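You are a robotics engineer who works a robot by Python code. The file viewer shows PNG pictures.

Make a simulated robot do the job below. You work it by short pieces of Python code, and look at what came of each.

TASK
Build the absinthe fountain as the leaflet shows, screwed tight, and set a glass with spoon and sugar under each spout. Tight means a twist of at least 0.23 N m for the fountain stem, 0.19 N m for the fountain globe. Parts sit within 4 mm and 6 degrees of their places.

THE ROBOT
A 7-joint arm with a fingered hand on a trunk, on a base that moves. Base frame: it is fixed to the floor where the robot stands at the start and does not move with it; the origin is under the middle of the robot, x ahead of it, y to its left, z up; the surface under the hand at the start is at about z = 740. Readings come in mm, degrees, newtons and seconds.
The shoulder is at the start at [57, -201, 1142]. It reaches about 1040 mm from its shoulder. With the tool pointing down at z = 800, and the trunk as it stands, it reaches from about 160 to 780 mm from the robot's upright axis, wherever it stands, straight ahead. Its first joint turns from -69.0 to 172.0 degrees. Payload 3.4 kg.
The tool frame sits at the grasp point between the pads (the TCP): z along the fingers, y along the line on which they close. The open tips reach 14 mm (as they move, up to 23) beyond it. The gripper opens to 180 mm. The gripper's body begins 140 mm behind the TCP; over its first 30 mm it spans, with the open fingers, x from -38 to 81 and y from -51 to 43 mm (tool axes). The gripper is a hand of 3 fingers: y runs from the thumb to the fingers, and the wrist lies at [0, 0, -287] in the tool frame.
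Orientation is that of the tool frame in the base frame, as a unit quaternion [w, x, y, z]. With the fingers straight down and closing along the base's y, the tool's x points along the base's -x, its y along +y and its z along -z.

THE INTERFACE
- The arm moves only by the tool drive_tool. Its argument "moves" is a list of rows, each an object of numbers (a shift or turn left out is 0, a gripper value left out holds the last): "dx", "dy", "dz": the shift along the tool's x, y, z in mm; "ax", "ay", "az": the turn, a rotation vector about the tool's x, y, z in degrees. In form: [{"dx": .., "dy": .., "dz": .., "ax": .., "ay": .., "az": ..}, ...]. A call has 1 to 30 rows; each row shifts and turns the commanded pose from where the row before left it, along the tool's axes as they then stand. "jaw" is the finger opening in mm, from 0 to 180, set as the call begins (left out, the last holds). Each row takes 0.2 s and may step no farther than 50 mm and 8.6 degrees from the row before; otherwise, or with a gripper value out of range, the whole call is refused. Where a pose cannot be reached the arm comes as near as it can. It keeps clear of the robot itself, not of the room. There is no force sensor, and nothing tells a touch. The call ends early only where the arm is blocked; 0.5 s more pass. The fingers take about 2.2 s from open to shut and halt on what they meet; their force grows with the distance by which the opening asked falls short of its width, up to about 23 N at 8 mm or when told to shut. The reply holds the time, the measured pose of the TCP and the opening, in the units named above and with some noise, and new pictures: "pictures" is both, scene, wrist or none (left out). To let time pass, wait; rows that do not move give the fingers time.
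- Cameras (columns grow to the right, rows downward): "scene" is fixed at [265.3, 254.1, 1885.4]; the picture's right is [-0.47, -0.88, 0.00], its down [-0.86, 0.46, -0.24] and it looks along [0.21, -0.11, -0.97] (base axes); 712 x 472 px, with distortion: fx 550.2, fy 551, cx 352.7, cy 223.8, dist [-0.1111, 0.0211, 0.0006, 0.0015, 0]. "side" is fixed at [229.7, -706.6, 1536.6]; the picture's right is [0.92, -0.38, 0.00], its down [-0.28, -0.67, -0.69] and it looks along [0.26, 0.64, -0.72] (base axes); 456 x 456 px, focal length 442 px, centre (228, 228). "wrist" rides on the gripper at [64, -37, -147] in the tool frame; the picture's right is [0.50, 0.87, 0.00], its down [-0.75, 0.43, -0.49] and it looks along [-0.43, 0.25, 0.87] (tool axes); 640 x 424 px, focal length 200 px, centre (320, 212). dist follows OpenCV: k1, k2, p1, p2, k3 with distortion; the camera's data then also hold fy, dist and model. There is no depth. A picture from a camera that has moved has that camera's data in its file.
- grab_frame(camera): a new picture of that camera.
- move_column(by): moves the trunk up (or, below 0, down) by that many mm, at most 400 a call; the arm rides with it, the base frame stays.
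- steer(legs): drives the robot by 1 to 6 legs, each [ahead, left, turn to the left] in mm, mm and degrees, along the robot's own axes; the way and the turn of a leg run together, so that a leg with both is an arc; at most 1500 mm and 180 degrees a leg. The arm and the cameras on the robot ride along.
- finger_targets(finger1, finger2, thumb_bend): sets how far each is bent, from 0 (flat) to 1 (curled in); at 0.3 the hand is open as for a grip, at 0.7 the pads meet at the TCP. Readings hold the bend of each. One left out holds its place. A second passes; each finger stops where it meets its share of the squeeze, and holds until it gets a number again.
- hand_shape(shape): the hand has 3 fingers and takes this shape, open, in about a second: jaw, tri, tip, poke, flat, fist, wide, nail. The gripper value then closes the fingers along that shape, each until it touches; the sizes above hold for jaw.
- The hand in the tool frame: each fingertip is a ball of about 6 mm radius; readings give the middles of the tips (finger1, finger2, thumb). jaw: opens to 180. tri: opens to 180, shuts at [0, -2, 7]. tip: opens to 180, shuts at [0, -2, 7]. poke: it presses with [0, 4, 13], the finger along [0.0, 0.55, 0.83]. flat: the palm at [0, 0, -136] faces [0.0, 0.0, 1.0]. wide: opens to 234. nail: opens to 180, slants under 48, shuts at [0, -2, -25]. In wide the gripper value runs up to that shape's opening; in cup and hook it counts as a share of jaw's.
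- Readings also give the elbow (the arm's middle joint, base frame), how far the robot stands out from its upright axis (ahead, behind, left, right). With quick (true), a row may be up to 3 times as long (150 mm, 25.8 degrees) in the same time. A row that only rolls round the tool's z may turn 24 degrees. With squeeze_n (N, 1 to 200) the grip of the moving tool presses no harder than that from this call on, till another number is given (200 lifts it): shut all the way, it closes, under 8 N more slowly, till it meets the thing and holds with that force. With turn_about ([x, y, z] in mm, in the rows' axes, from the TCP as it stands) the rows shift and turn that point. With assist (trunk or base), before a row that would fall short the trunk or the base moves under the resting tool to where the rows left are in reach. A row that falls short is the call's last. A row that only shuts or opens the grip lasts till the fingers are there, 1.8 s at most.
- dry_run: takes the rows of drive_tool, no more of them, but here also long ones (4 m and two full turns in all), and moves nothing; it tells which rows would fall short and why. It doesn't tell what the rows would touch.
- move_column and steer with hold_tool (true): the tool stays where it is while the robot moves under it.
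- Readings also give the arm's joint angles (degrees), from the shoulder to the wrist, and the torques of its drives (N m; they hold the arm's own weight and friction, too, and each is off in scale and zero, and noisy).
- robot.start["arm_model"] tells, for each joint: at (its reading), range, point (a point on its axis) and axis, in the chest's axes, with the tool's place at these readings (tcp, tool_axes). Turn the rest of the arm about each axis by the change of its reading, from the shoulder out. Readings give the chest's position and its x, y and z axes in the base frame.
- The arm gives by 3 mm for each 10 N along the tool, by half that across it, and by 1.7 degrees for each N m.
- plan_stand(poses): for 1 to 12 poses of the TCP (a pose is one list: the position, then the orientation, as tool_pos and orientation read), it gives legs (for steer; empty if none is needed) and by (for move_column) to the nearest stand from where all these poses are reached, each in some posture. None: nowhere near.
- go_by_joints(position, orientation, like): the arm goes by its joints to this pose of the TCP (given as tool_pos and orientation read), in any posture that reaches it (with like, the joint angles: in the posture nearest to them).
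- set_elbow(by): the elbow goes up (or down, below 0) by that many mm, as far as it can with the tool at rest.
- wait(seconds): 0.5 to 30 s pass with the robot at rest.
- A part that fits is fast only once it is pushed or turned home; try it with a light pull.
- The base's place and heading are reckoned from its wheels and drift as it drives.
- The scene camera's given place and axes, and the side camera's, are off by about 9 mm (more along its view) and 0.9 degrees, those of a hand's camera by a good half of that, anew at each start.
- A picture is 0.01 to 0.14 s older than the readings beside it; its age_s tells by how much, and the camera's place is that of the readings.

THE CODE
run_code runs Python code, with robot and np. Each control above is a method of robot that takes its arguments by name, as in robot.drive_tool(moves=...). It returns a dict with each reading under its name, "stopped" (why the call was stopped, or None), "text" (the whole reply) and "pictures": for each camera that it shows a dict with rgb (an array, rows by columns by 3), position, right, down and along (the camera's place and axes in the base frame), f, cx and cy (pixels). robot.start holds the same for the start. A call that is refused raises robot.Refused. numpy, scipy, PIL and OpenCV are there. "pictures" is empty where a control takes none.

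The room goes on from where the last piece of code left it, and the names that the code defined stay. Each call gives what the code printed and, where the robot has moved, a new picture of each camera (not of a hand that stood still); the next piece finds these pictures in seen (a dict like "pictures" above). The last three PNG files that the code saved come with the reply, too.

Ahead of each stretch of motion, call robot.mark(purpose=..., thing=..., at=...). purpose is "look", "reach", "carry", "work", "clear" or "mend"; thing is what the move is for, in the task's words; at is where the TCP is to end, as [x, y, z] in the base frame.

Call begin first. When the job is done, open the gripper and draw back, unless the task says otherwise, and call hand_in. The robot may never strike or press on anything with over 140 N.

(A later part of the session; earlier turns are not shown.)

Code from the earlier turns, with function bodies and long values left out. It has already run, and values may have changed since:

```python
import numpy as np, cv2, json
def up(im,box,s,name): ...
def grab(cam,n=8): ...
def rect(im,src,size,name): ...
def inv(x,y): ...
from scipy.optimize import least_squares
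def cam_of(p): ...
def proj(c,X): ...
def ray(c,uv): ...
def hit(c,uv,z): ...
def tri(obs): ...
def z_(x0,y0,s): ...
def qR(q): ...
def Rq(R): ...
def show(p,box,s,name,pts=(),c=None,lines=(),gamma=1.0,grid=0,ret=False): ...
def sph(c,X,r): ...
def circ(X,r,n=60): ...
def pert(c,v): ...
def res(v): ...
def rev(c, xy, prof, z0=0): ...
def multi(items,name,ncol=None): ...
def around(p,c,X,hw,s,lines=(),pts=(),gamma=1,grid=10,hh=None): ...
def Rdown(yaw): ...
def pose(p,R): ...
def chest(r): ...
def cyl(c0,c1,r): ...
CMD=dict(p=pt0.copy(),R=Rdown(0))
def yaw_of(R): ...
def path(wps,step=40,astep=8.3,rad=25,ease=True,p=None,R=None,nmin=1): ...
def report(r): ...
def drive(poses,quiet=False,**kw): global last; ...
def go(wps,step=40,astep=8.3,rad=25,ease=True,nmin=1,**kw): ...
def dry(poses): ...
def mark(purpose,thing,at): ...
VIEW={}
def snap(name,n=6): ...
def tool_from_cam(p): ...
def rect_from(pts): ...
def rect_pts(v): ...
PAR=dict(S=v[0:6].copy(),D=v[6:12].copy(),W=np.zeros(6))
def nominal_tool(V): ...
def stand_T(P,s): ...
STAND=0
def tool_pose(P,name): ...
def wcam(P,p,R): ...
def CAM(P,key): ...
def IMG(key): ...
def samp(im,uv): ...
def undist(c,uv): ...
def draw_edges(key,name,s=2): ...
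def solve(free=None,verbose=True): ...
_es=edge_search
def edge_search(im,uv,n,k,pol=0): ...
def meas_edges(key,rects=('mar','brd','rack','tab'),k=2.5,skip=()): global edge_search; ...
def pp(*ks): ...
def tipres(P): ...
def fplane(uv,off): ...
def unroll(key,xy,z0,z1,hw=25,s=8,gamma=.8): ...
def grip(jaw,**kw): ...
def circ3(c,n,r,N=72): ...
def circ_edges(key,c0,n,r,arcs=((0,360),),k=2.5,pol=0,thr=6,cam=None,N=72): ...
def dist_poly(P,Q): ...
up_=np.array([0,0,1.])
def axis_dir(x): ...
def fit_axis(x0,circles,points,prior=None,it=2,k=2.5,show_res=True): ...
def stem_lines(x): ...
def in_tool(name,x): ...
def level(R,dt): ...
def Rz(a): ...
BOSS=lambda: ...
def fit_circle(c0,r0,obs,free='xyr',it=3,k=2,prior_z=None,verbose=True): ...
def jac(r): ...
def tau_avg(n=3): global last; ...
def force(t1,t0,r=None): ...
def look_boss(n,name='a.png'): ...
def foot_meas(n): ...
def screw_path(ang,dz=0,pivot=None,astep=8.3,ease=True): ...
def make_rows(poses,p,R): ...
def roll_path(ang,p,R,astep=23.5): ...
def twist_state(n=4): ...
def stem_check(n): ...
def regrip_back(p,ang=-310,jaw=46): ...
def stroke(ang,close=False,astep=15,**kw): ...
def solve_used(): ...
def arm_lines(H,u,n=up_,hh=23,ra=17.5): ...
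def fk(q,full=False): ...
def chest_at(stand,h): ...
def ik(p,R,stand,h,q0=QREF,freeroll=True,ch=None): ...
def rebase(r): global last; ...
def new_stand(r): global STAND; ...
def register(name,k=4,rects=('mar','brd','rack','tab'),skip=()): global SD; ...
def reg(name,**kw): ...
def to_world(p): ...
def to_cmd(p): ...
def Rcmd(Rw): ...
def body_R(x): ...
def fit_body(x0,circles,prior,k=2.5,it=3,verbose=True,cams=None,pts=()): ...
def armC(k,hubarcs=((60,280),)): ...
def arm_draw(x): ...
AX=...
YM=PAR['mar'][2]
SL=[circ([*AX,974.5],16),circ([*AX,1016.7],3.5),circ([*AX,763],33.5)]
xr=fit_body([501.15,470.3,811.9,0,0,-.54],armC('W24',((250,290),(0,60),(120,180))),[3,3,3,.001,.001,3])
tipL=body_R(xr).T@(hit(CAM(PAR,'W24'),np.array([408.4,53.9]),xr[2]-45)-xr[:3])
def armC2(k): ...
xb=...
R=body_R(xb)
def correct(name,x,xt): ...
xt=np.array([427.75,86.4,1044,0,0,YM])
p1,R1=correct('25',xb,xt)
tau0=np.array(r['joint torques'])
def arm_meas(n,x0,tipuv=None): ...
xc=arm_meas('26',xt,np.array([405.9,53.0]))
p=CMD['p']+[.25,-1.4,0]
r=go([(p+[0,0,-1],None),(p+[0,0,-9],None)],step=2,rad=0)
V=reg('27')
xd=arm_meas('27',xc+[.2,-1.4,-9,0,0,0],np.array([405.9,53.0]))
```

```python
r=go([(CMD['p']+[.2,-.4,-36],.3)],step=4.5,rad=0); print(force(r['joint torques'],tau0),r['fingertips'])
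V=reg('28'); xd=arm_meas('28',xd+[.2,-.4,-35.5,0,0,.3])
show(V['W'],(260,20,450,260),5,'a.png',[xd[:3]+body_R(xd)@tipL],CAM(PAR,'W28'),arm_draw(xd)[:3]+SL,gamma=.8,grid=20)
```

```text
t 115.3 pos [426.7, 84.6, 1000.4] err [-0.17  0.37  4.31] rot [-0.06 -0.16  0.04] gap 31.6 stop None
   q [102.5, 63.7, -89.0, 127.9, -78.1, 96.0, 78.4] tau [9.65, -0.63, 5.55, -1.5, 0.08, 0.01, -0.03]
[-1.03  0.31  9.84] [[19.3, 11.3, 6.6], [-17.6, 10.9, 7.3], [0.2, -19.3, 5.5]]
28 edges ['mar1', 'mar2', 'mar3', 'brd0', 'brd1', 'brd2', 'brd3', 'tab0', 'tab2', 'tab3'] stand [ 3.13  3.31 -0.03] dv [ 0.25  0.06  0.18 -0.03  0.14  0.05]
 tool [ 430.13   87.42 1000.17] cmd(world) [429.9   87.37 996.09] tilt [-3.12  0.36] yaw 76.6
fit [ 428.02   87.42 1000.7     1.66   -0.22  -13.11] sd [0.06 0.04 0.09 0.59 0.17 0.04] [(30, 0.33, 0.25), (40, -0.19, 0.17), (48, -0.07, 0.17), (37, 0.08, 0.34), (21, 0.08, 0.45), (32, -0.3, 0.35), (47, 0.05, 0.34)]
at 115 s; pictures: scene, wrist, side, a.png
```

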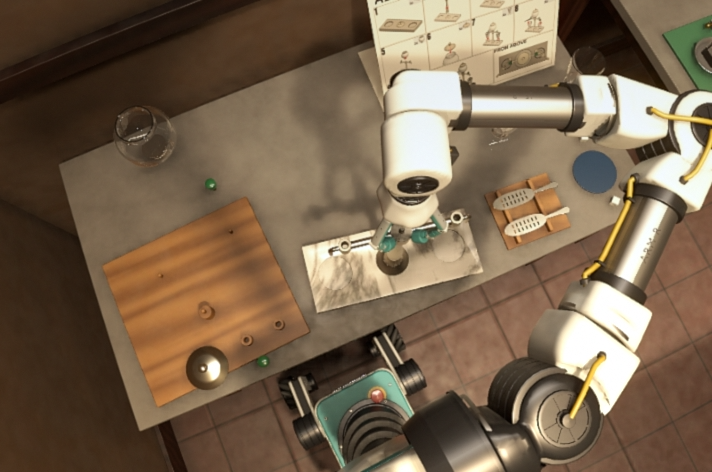

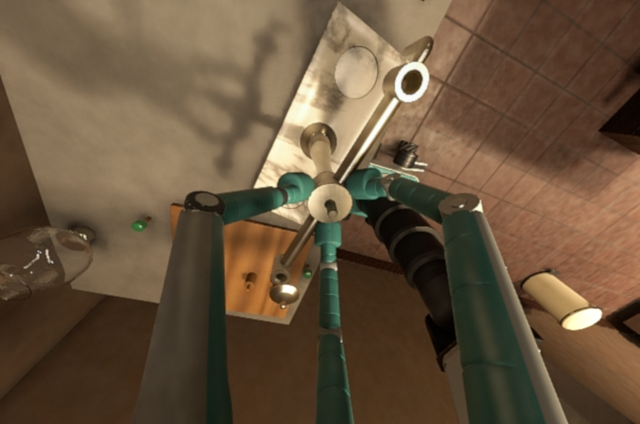

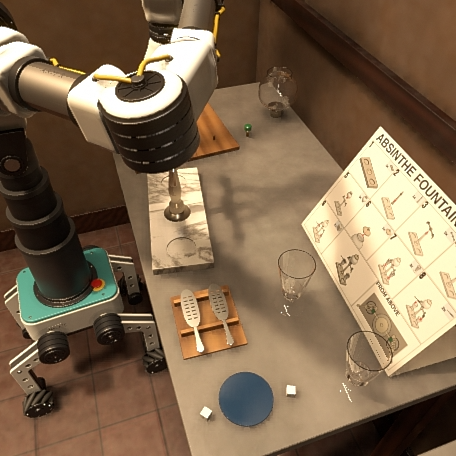

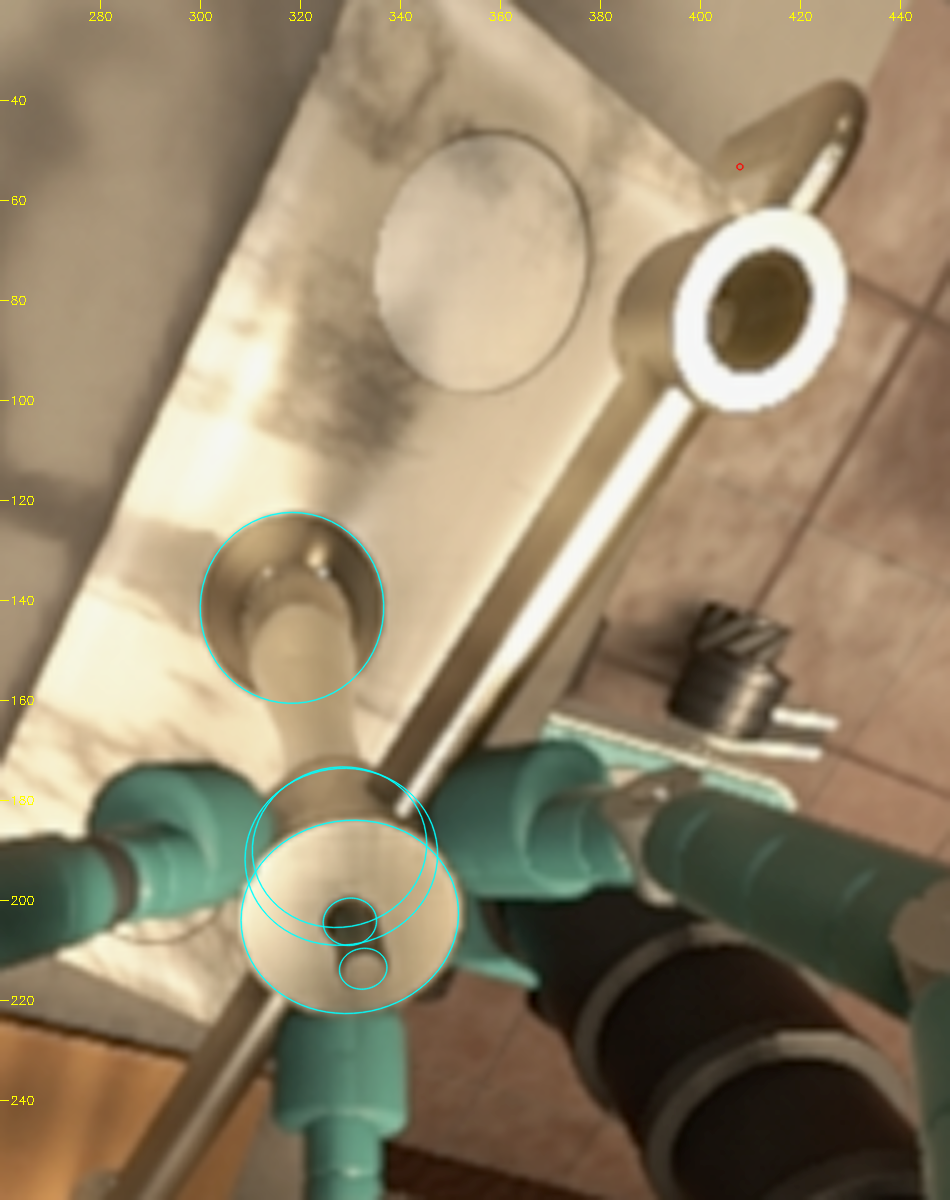

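```python
def green_blob(key,X,r=11.5):
    c=CAM(PAR,key); im=IMG(key)['f32']; v=np.array(X)-c['t']; uv=proj(c,sph(c,np.array(X),r))[:-1]; m=uv.mean(0); n=uv-m; n/=np.linalg.norm(n,axis=1)[:,None]
    g=np.repeat((im[...,1]-im[...,0])[...,None],3,2); o,s=_es(g,uv,n,3,-1); return (uv+n*o[:,None])[s>12]
def fit_ball(keys,X,r=11.5,fix=()):
    x=np.r_[X,r].astype(float); idx=[i for i in range(4) if 'xyzr'[i] not in fix]
    for it in range(2):
        E=[green_blob(k,x[:3],x[3]) for k in keys]; Cs=[CAM(PAR,k) for k in keys]
        def res(y,sep=False):
            z=x.copy(); z[idx]=y; r=[dist_poly(e,proj(c,sph(c,z[:3],z[3])))/.3 for e,c in zip(E,Cs) if len(e)]; return r if sep else np.concatenate(r)
        s=least_squares(res,x[idx],loss='soft_l1'); x[idx]=s.x
    print('ball',x,[(len(r),round(float(np.mean(r))*.3,2),round(float(np.std(r))*.3,2)) for r in res(x[idx],True)]); return x
tN=fit_ball(['S0','S25','D22','W4','W10','W8','W11'],PAR['tapN']); tF=fit_ball(['S0','D22','W16','W19','W22','W25','W21'],PAR['tapF'])
def tapL(x,n=up_): return [circ3(x[:3]-n*34,n,5.5),circ3(x[:3]-n*14,n,6)]
multi([around(IMG(k),CAM(PAR,k),X[:3]-[0,0,12],22,10,tapL(X),gamma=.7) for k,X in(('W16',tF),('W19',tF),('D22',tF))],'a.png')
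multi([around(IMG(k),CAM(PAR,k),X[:3]-[0,0,12],22,10,tapL(X),gamma=.7) for k,X in(('W10',tN),('W8',tN),('D22',tN))],'b.png')
multi([unroll('W16',tF[:2],730,800,25,8),unroll('W25',tF[:2],730,800,25,8),unroll('W10',tN[:2],730,800,25,8)],'c.png')
```

```text
ball [362.62 408.84 773.23  11.42] [(39, -0.14, 0.19), (39, -0.15, 0.18), (39, -0.18, 0.21), (34, 0.17, 0.84), (35, 0.08, 0.74), (37, -0.19, 1.16), (36, -0.07, 1.08)]
ball [745.87 353.82 772.68  11.44] [(39, -0.08, 0.26), (38, -0.37, 0.28), (39, -0.12, 0.52), (38, 0.3, 0.86), (32, -0.16, 0.49), (39, -0.21, 0.32), (39, -0.14, 0.46)]
at 115 s; pictures: a.png, b.png, c.png
```

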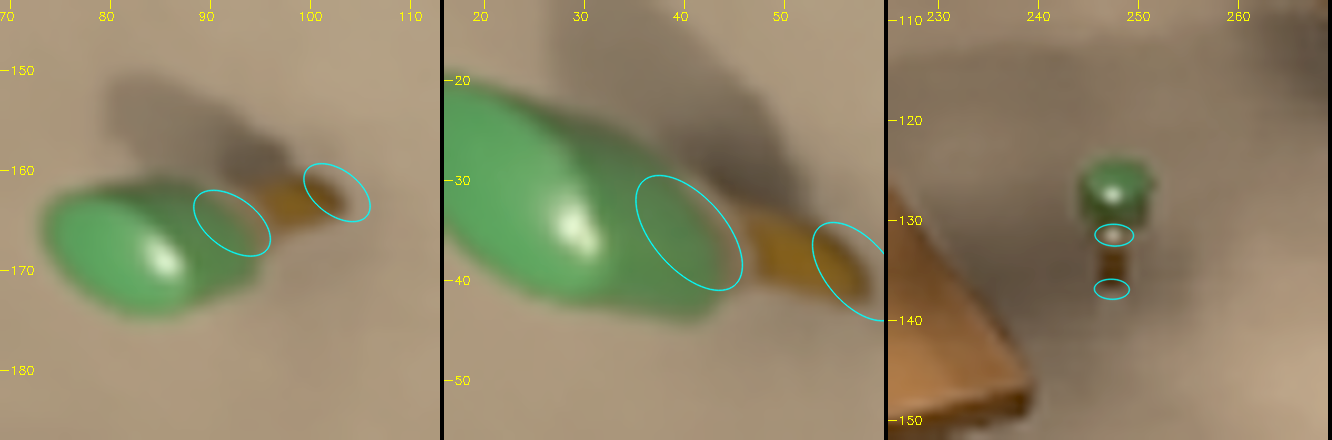

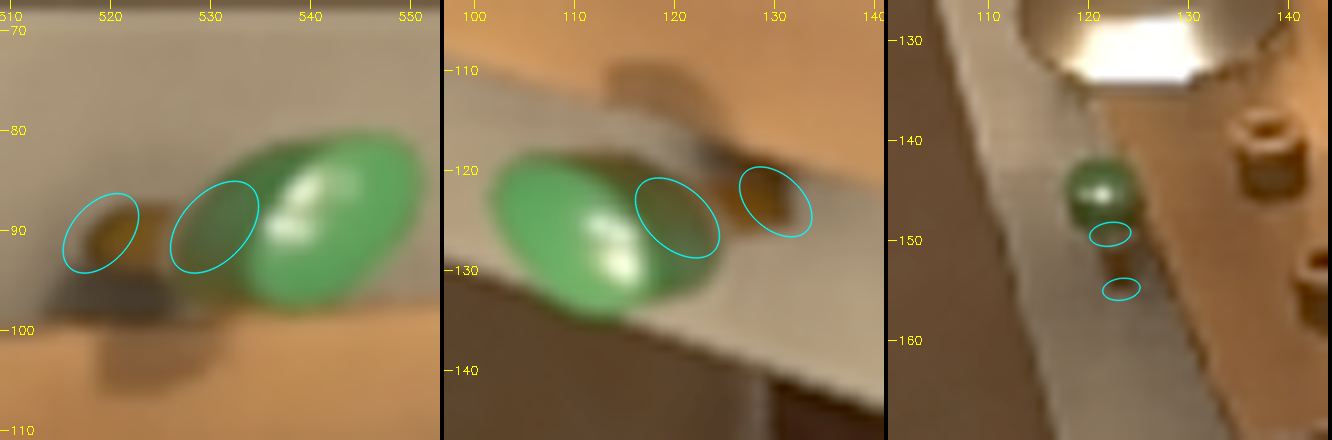

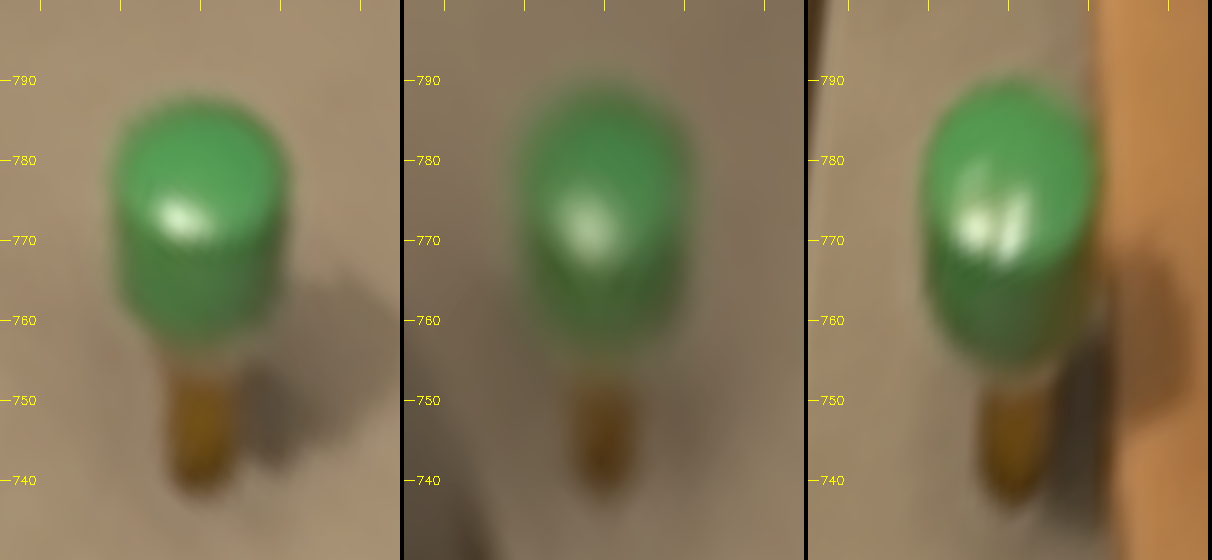

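```python
print(VIEW['23']['r']['elbow'],VIEW['23']['r']['chest position'])
pT=to_cmd([362.6,408.8,778]); RT=Rcmd(Rdown(76.5))
p0=CMD['p']
ps=[(p0,CMD['R'])]+path([(p0+[0,0,55],None),(to_cmd([385,290,1040]),RT),(pT+[0,0,100],None),(pT,None)],step=42,rad=45); print(len(ps)); d=dry(ps)
q,e,pts=ik(pT,RT,None,0,q0=np.array([89,-1,-104,84,-92,76,87.]),freeroll=False,ch=chest(last)); print(q,e,pts[3])
```

```text
[501.9, 124.4, 1189.5] [105.1, 284.4, 1221.4]
15
every row is in reach
fingertips at the last pose, as now bent (base frame): [[345.0, 389.0, 772.0], [354.0, 425.0, 771.0], [379.0, 400.0, 772.0]]
[  81.69    4.54 -103.77  109.42 -105.63   80.29  121.1 ] 0.029963969238089746 [ 498.79   84.1  1133.63]
at 115 s; pictures: scene, wrist, side
```

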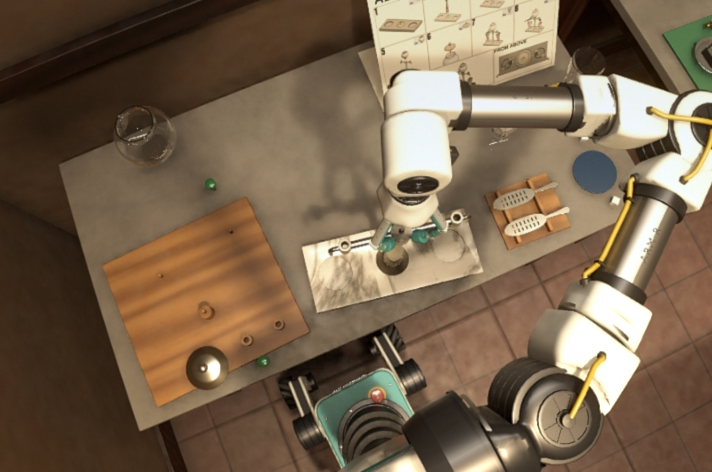

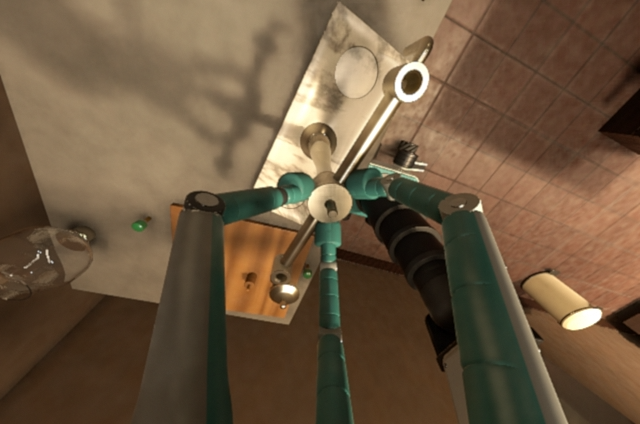

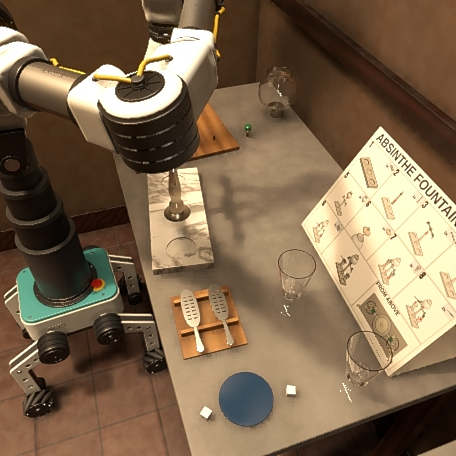

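```python
mark('clear','spout arm',p0+[0,0,55])
r=drive([(p0,CMD['R'])]+path([(p0+[0,0,4],None)],step=4),jaw=50,quiet=True)
mark('reach','tap',pT)
r=go([(p0+[0,0,60],None),(to_cmd([385,290,1040]),RT),(pT+[0,0,110],None),(pT+[0,0,30],None)],step=42,rad=45); print(r['elbow'])
V=reg('29')
show(V['W'],(250,130,400,260),8,'a.png',[tN[:3]],CAM(PAR,'W29'),[circ([*tN[:2],777],11),circ([*tN[:2],740],4)],gamma=.8,grid=20)
```

```text
t 120.4 pos [360.0, 404.7, 807.8] err [ 0.59 -0.92 -0.2 ] rot [-0.16  0.02  0.08] gap 49.6 stop None
   q [91.9, 2.3, -108.1, 111.3, -97.8, 73.9, 123.8] tau [15.54, 1.01, 7.01, 0.42, 0.72, 0.03, 0.07]
[509.1, 100.1, 1204.3]
29 edges ['brd0', 'brd1', 'brd2', 'brd3', 'tab0', 'tab3'] stand [ 3.21  3.32 -0.03] dv [ 0.5   0.12 -0.6  -0.04  0.12  0.04]
 tool [364.07 406.87 807.03] cmd(world) [362.68 408.82 808.  ] tilt [-0.17 -0.17] yaw 76.6
at 120 s; pictures: scene, wrist, side, a.png
```

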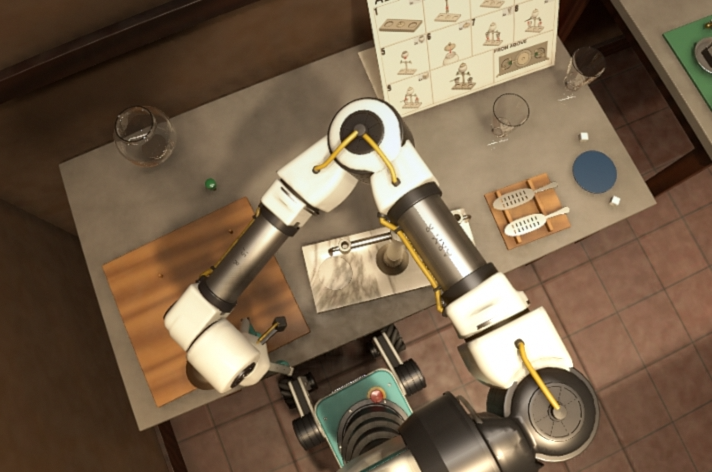

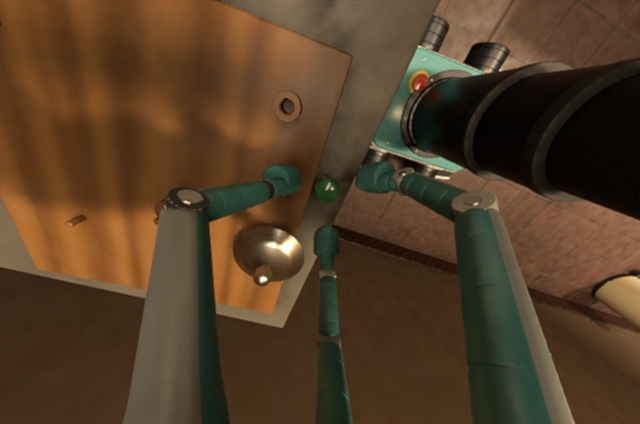

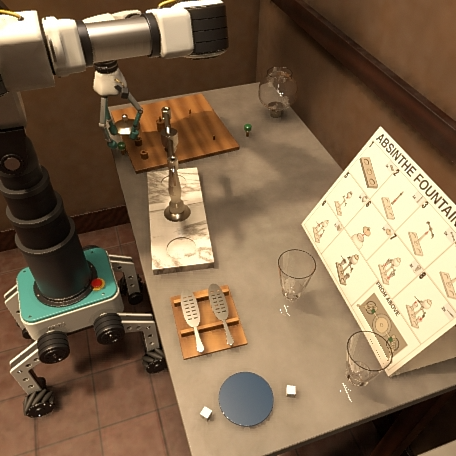

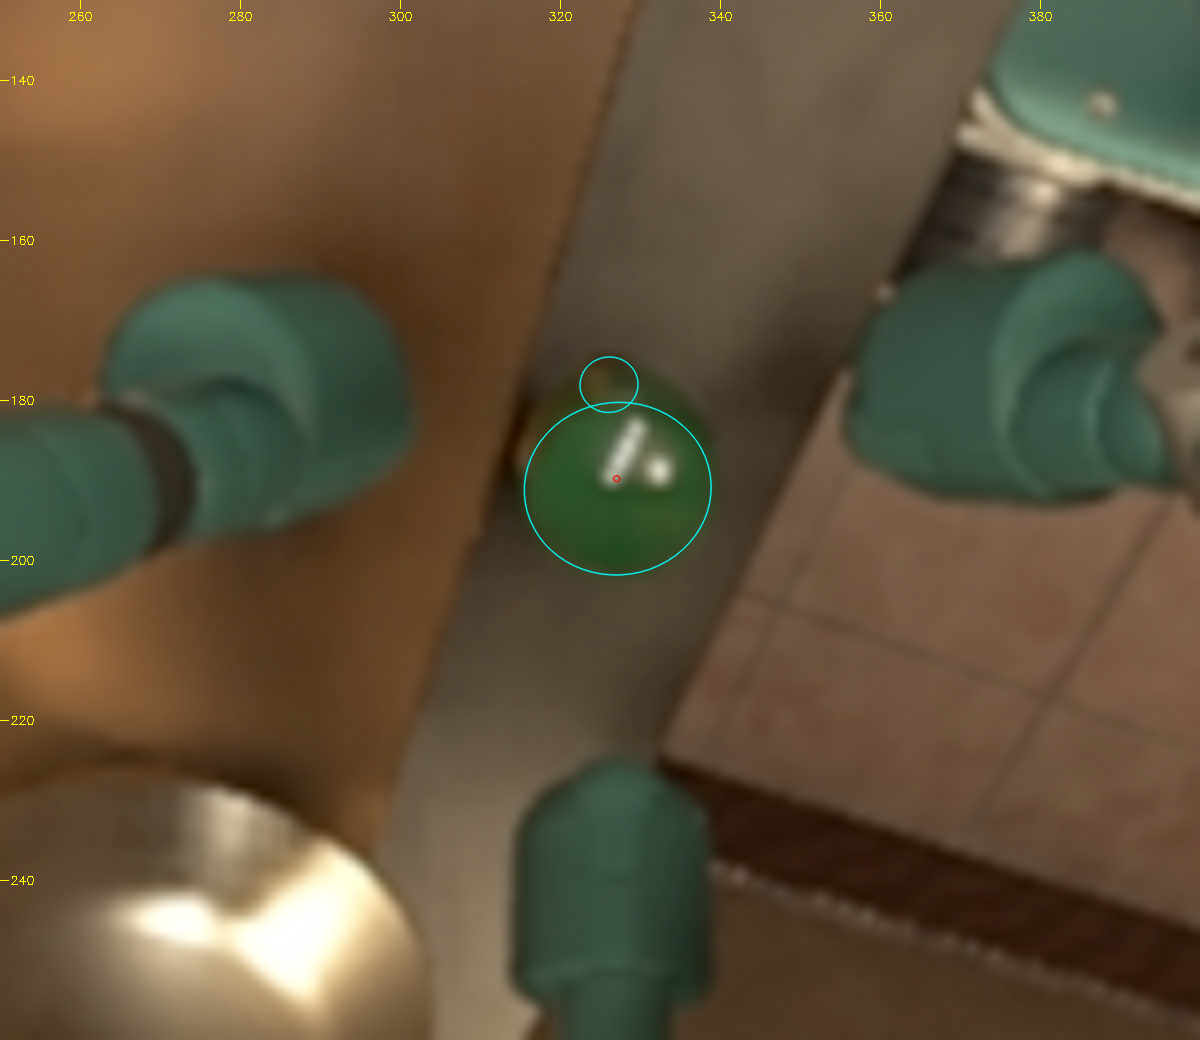

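```python
r=go([(CMD['p']+[-1.2,2.0,-29.3],None)],step=12,jaw=33)
V=reg('30')
def green_circ(key,c0,r,arcs,k=2.5):
    im=IMG(key)['f32']; sv=im.copy()
    IMG(key)['f32']=np.repeat((im[...,1]-im[...,0])[...,None],3,2)*2
    try: return fit_circle(c0,r,[(key,arcs,-1)],'xy',k=k)
    finally: IMG(key)['f32']=sv
green_circ('W29',[362.6,408.8,777],11,[(-10,190)]); green_circ('W30',[362.6,408.8,777],11,[(-10,190)])
show(V['W'],(280,160,380,240),12,'a.png',[],CAM(PAR,'W30'),[circ([*tN[:2],777],11),circ([*tN[:2],764],10),circ([*tN[:2],740],4)],gamma=.6,grid=20)
```

```text
t 121.6 pos [359.7, 406.1, 779.2] err [ 1.49 -1.52  0.5 ] rot [-0.23  0.11  0.08] gap 32.9 stop None
   q [89.3, 1.3, -110.3, 109.3, -100.6, 72.5, 123.8] tau [15.81, 1.52, 7.3, 0.56, 0.74, 0.03, 0.02]
30 edges ['brd0', 'brd1', 'brd3', 'tab0', 'tab3'] stand [ 3.21  3.35 -0.02] dv [ 0.    0.29 -0.23 -0.   -0.    0.02]
 tool [362.92 409.95 779.03] cmd(world) [361.48 410.86 778.7 ] tilt [-0.14 -0.27] yaw 76.6
[362.38 408.66 777.    11.  ] sd [0.06 0.06] [(40, -0.01, 0.09)]
[362.49 409.27 777.    11.  ] sd [0.06 0.06] [(41, -0.07, 0.19)]
at 122 s; pictures: scene, wrist, side, a.png
```

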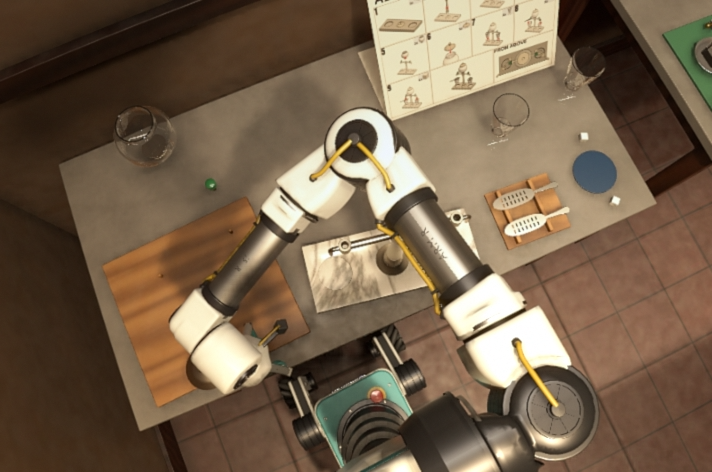

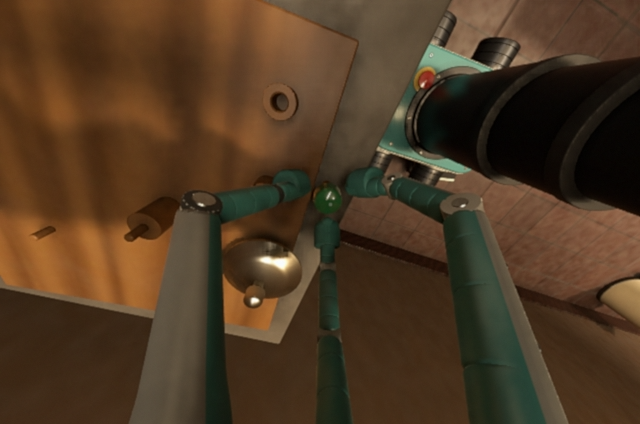

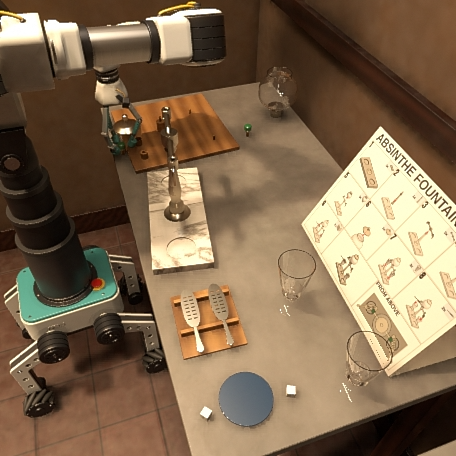

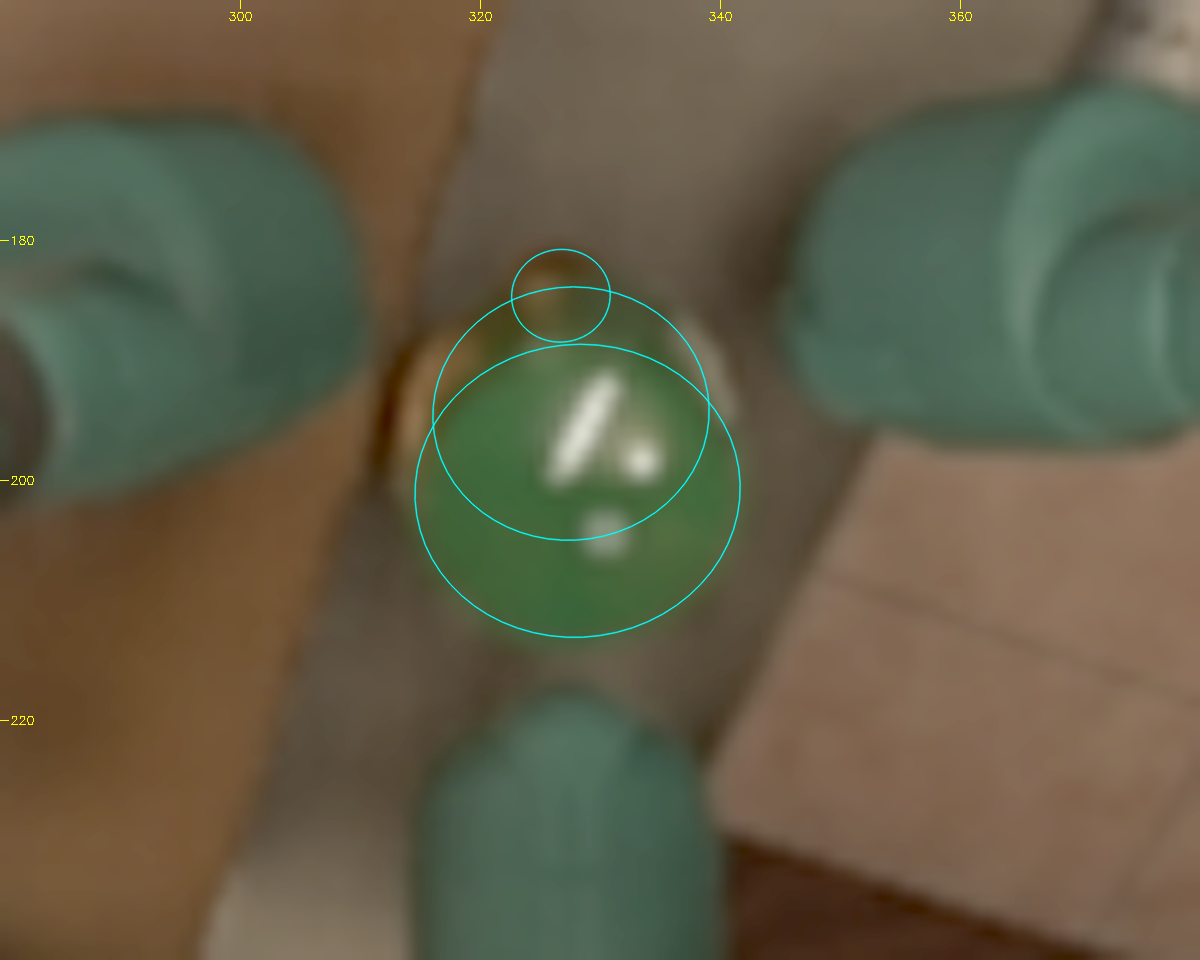

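```python
p=CMD['p']+[-.4,-.6,-.8]
r=drive([(p,CMD['R']),(p,CMD['R'])],jaw=0,squeeze_n=7); print(r['fingertips'])
r=robot.wait(seconds=.5); last=r; report(r); print(r['fingertips'])
V=reg('31'); green_circ('W31',[362.6,408.8,777],11,[(10,60),(120,170)])
show(V['W'],(280,160,380,240),12,'a.png',[],CAM(PAR,'W31'),[circ([*tN[:2],777],11),circ([*tN[:2],764],10),circ([*tN[:2],740],4)],gamma=.6,grid=20)
```

```text
t 122.8 pos [357.6, 407.3, 779.4] err [-0.21  0.28  1.5 ] rot [-0.16  0.02  0.08] gap 18.9 stop None
   q [89.3, 1.2, -110.3, 109.4, -100.7, 72.5, 124.0] tau [14.95, -0.29, 7.27, 0.23, 0.72, -0.02, 0.05]
[[13.7, 8.6, 6.9], [-12.9, 7.3, 6.8], [-0.3, -13.8, 7.3]]
t 123.3 pos [357.6, 407.3, 779.3] err [-0.21  0.28  1.4 ] rot [-0.16  0.02  0.08] gap 18.9 stop None
   q [89.3, 1.2, -110.3, 109.4, -100.7, 72.5, 124.0] tau [15.67, 0.27, 7.27, 0.59, 0.7, 0.18, 0.12]
[[13.7, 8.6, 6.9], [-12.9, 7.3, 6.8], [-0.3, -13.8, 7.3]]
31 edges ['brd0', 'brd1', 'brd3', 'tab0', 'tab3'] stand [ 3.3   3.33 -0.02] dv [ 0.74 -0.07 -0.7  -0.04 -0.    0.03]
 tool [362.08 410.04 778.2 ] cmd(world) [361.16 410.25 777.9 ] tilt [-0.11 -0.24] yaw 76.5
[359.97 410.18 777.    11.  ] sd [0.07 0.1 ] [(20, 0.02, 0.15)]
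at 123 s; pictures: scene, wrist, side, a.png
```

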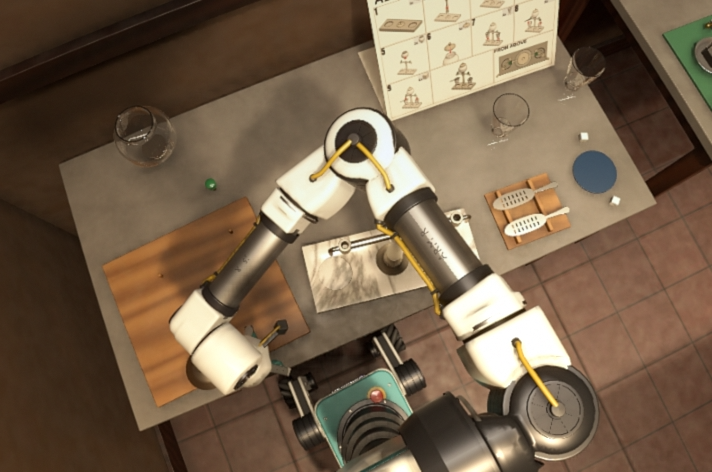

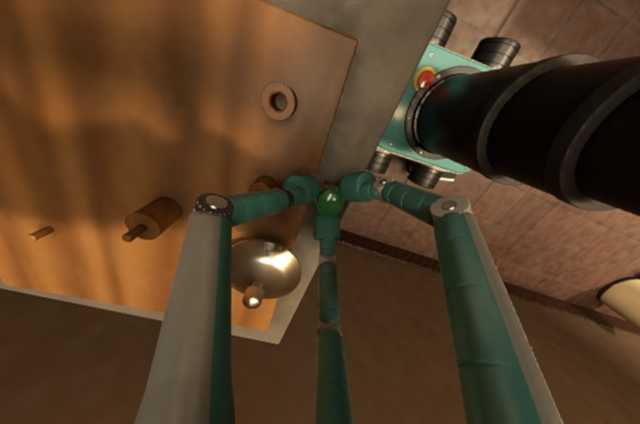

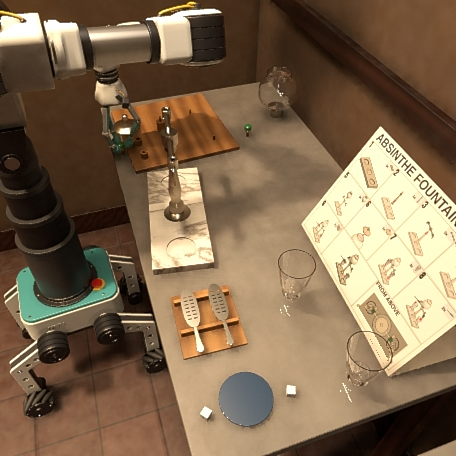

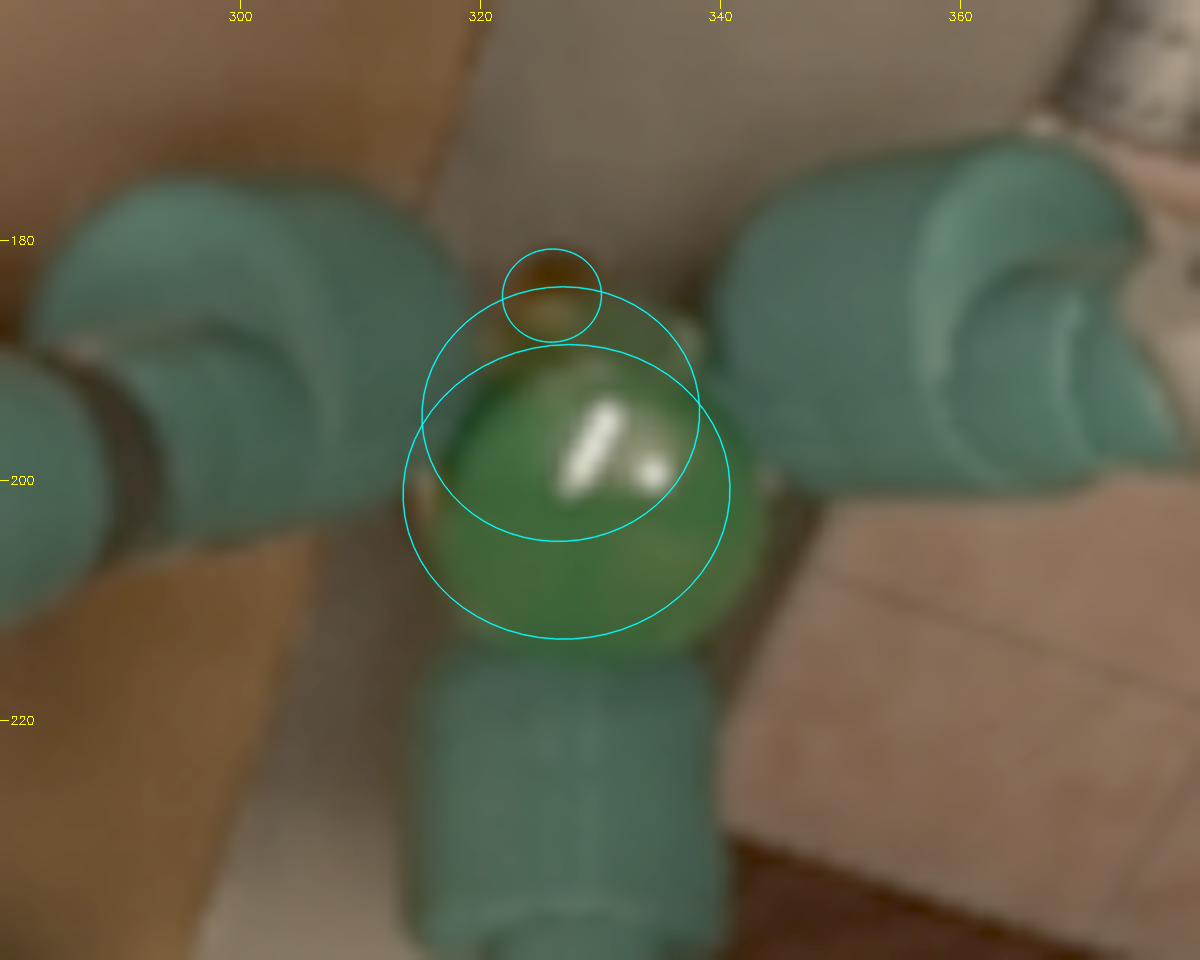

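```python
def socks(n):
    out=[]
    for s in(1,-1):
        c0=np.r_[AX+s*94.8*np.array([-np.sin(np.radians(YM)),np.cos(np.radians(YM))]),1001.7]
        out.append(c0)
    return out
SKL,SKR=socks(0)
fit_circle(SKL,10.3,[('S31',[(0,360)],-1)],'xy'); 
p,R=tool_pose(PAR,'31'); top=np.array([360.1,410.1,777.]); bot=np.array([362.5,409.3,740.]); dT=R.T@(top-bot)/np.linalg.norm(top-bot); bT=R.T@(bot-p); print(dT,bT)
RW=level(Rdown(76.5),dT); pH=to_cmd(SKL+[0,0,6]-RW@bT)-[0,0,1]
p0=CMD['p']
mark('carry','tap',pH)
ps=path([(p0+[0,0,25],None)],step=13)+path([(p0+[0,-10,200],None),(pH+[-25,90,28],Rcmd(RW)),(pH+[0,0,22],None),(pH,None)],p=p0+[0,0,25],step=42,rad=35); print(len(ps))
r=drive(ps); print(r['fingertips']); tau0=np.array(r['joint torques'])
V=reg('32'); p,R=tool_pose(PAR,'32'); b=p+R@bT; d=R@dT; print('peg',b,'dir',d*57.3)
TL=lambda b,d:[circ3(b+d*37,d,11),circ3(b,d,3.8)]
show(V['W'],(280,150,380,230),12,'a.png',[],CAM(PAR,'W32'),TL(b,d)+[circ(SKL,10.3),circ(SKL,6.3)],gamma=.7,grid=20)
multi([around(V[k],CAM(PAR,k+'32'),SKL+[0,0,15],25,14,TL(b,d)+[circ(SKL,10.3)]) for k in 'SD'],'b.png')
```

```text
[ 450.55  179.83 1001.7    10.3 ] sd [0.11 0.11] [(45, -0.16, 0.22)]
[-0.    0.07 -1.  ] [ 0.45 -0.61 38.2 ]
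15
t 126.9 pos [449.2, 178.4, 1046.8] err [0.41 2.97 1.95] rot [-0.21  0.01  0.16] gap 20.3 stop None
   q [106.6, 46.0, -86.4, 119.6, -71.6, 97.1, 88.7] tau [16.09, -0.29, 6.78, -2.97, 0.86, 0.24, 0.1]
[[14.0, 8.1, 6.8], [-12.3, 8.8, 6.6], [-0.2, -13.9, 6.3]]
32 edges ['mar0', 'mar2', 'mar3', 'brd0', 'brd1', 'brd2', 'brd3', 'tab0', 'tab2', 'tab3'] stand [ 3.27  3.32 -0.02] dv [-0.29 -0.21  1.27  0.03  0.04 -0.01]
 tool [ 452.35  180.16 1047.68] cmd(world) [ 452.01  178.6  1044.85] tilt [-3.79  0.84] yaw 76.5
peg [ 450.31  180.15 1009.53] dir [-0.02  0.15 57.3 ]
at 127 s; pictures: scene, wrist, side, a.png, b.png
```

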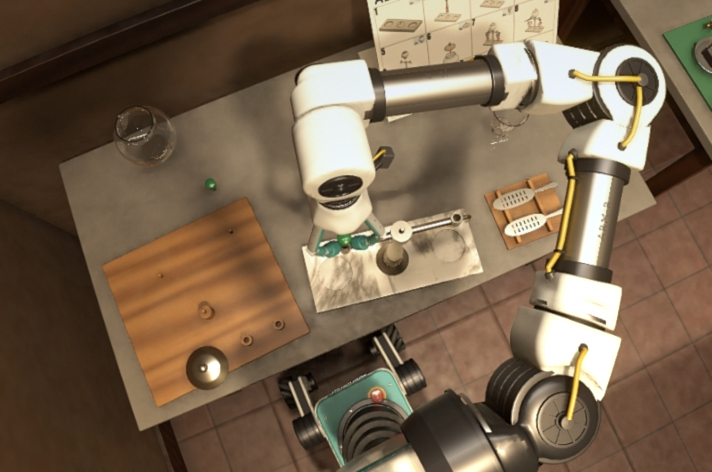

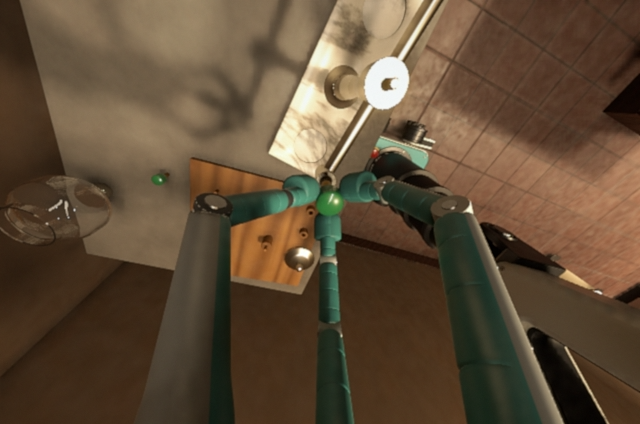

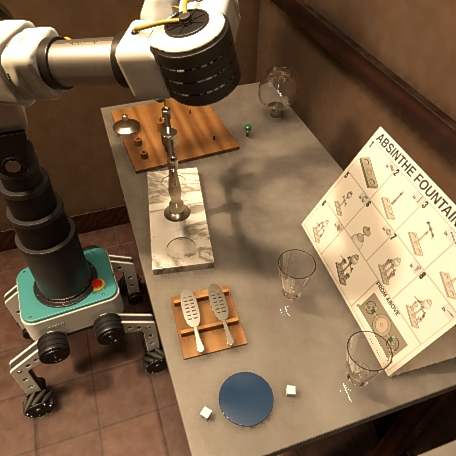

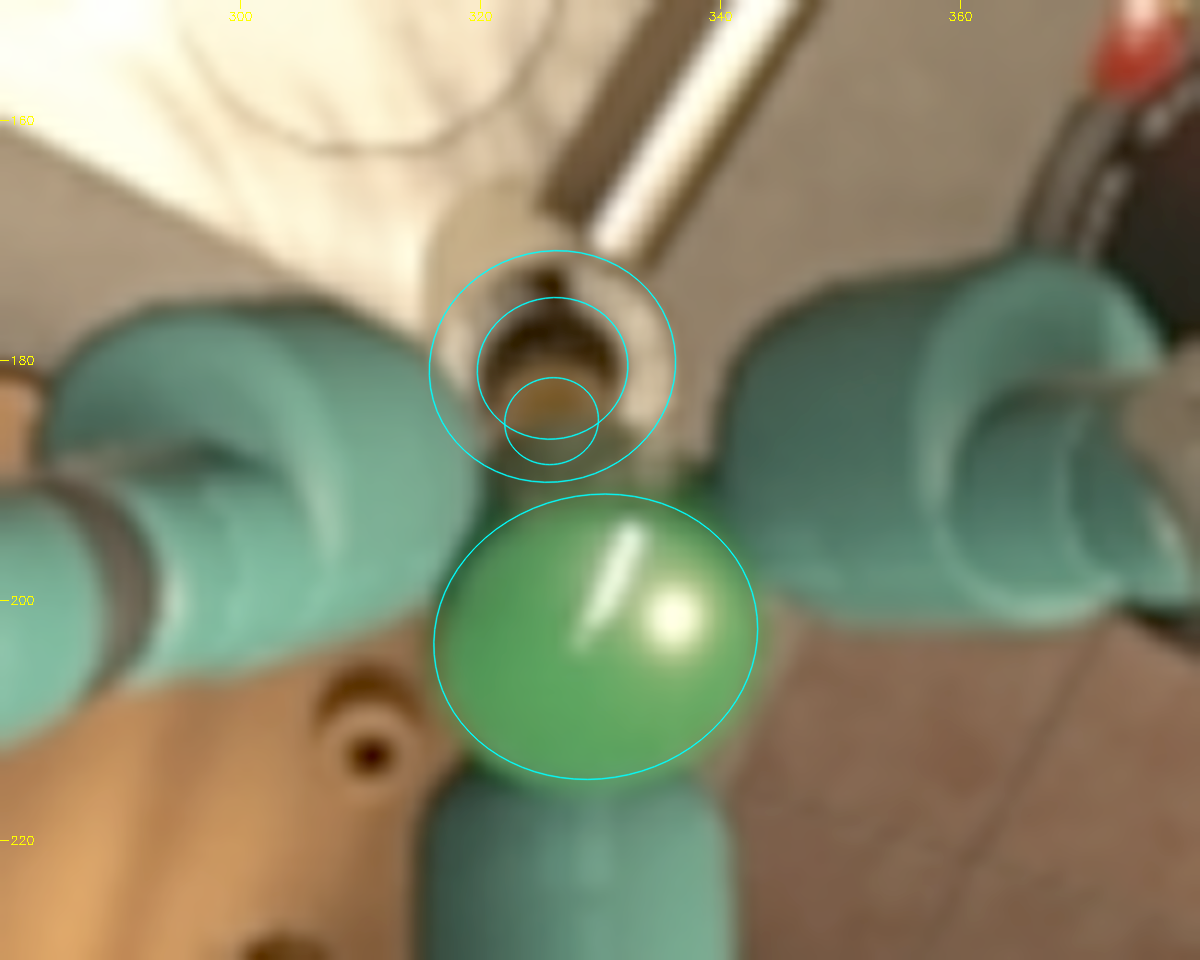

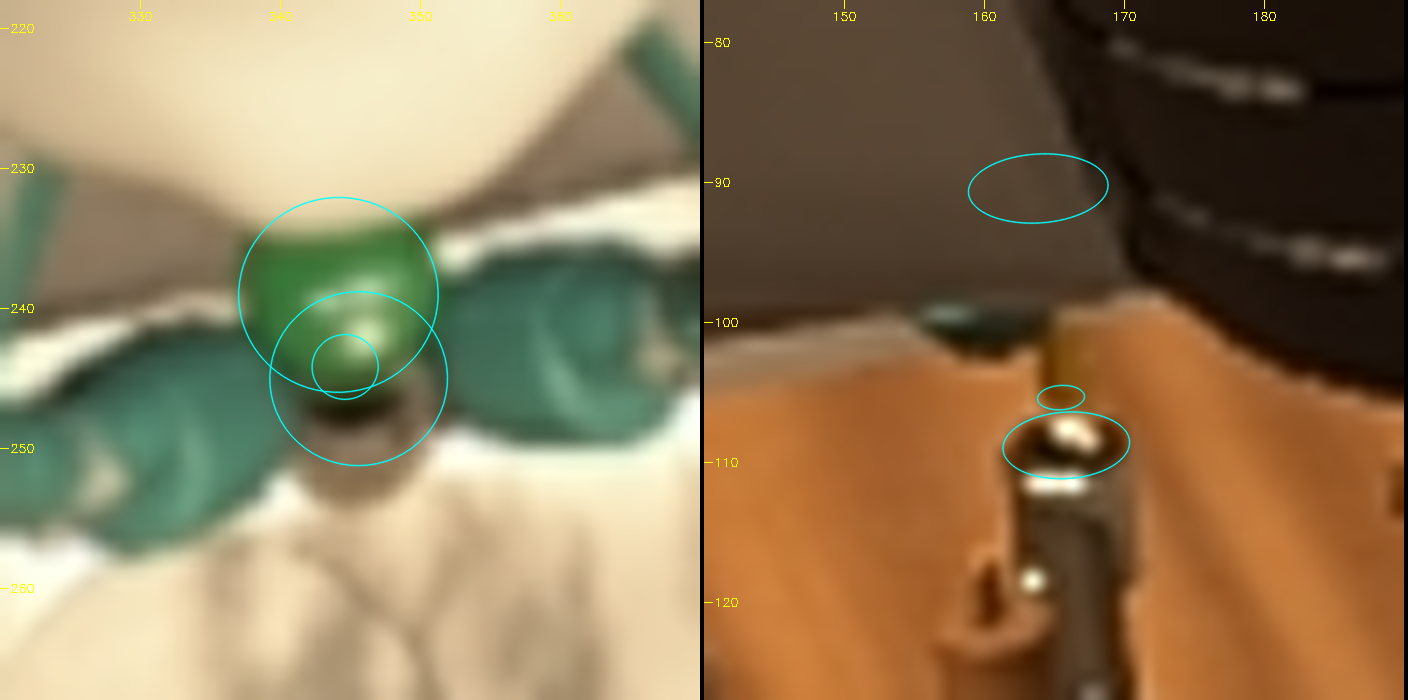

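```python
r=go([(CMD['p']+[.2,0,-24],None)],step=4); print(force(r['joint torques'],tau0),r['fingertips'])
def tap_look(n,SK):
    V=reg(n); p,R=tool_pose(PAR,n); b=p+R@bT; d=R@dT; print('peg',b,'dir',d*57.3)
    multi([show(V['W'],(295,160,365,230),8,None,[],CAM(PAR,'W'+n),TL(b,d)+[circ(SK,10.3)],gamma=.7,grid=20,ret=True)]+[around(V[k],CAM(PAR,k+n),SK+[0,0,8],18,14,TL(b,d)[:1]+[circ(SK,10.3)]) for k in 'SD'],'a.png')
tap_look('33',SKL)
```

```text
t 128.7 pos [450.0, 175.4, 1022.2] err [ 1.01 -0.03  1.35] rot [-0.22  0.01 -0.  ] gap 17.6 stop None
   q [104.4, 46.8, -87.5, 120.8, -74.4, 95.5, 88.6] tau [14.35, -0.83, 7.23, -2.58, 0.78, 0.06, 0.0]
[ 0.28 -0.75  2.25] [[13.8, 8.5, 5.6], [-12.2, 7.3, 7.5], [0.7, -14.7, 7.7]]
33 edges ['mar2', 'mar3', 'brd0', 'brd1', 'brd2', 'brd3', 'tab0', 'tab2', 'tab3'] stand [ 3.3   3.33 -0.03] dv [ 0.31 -0.07  0.89  0.05  0.04 -0.04]
 tool [ 453.11  178.01 1022.83] cmd(world) [ 452.24  178.59 1020.85] tilt [-3.81  0.81] yaw 76.5
peg [451.06 177.97 984.67] dir [-0.    0.19 57.3 ]
at 129 s; pictures: scene, wrist, side, a.png
```

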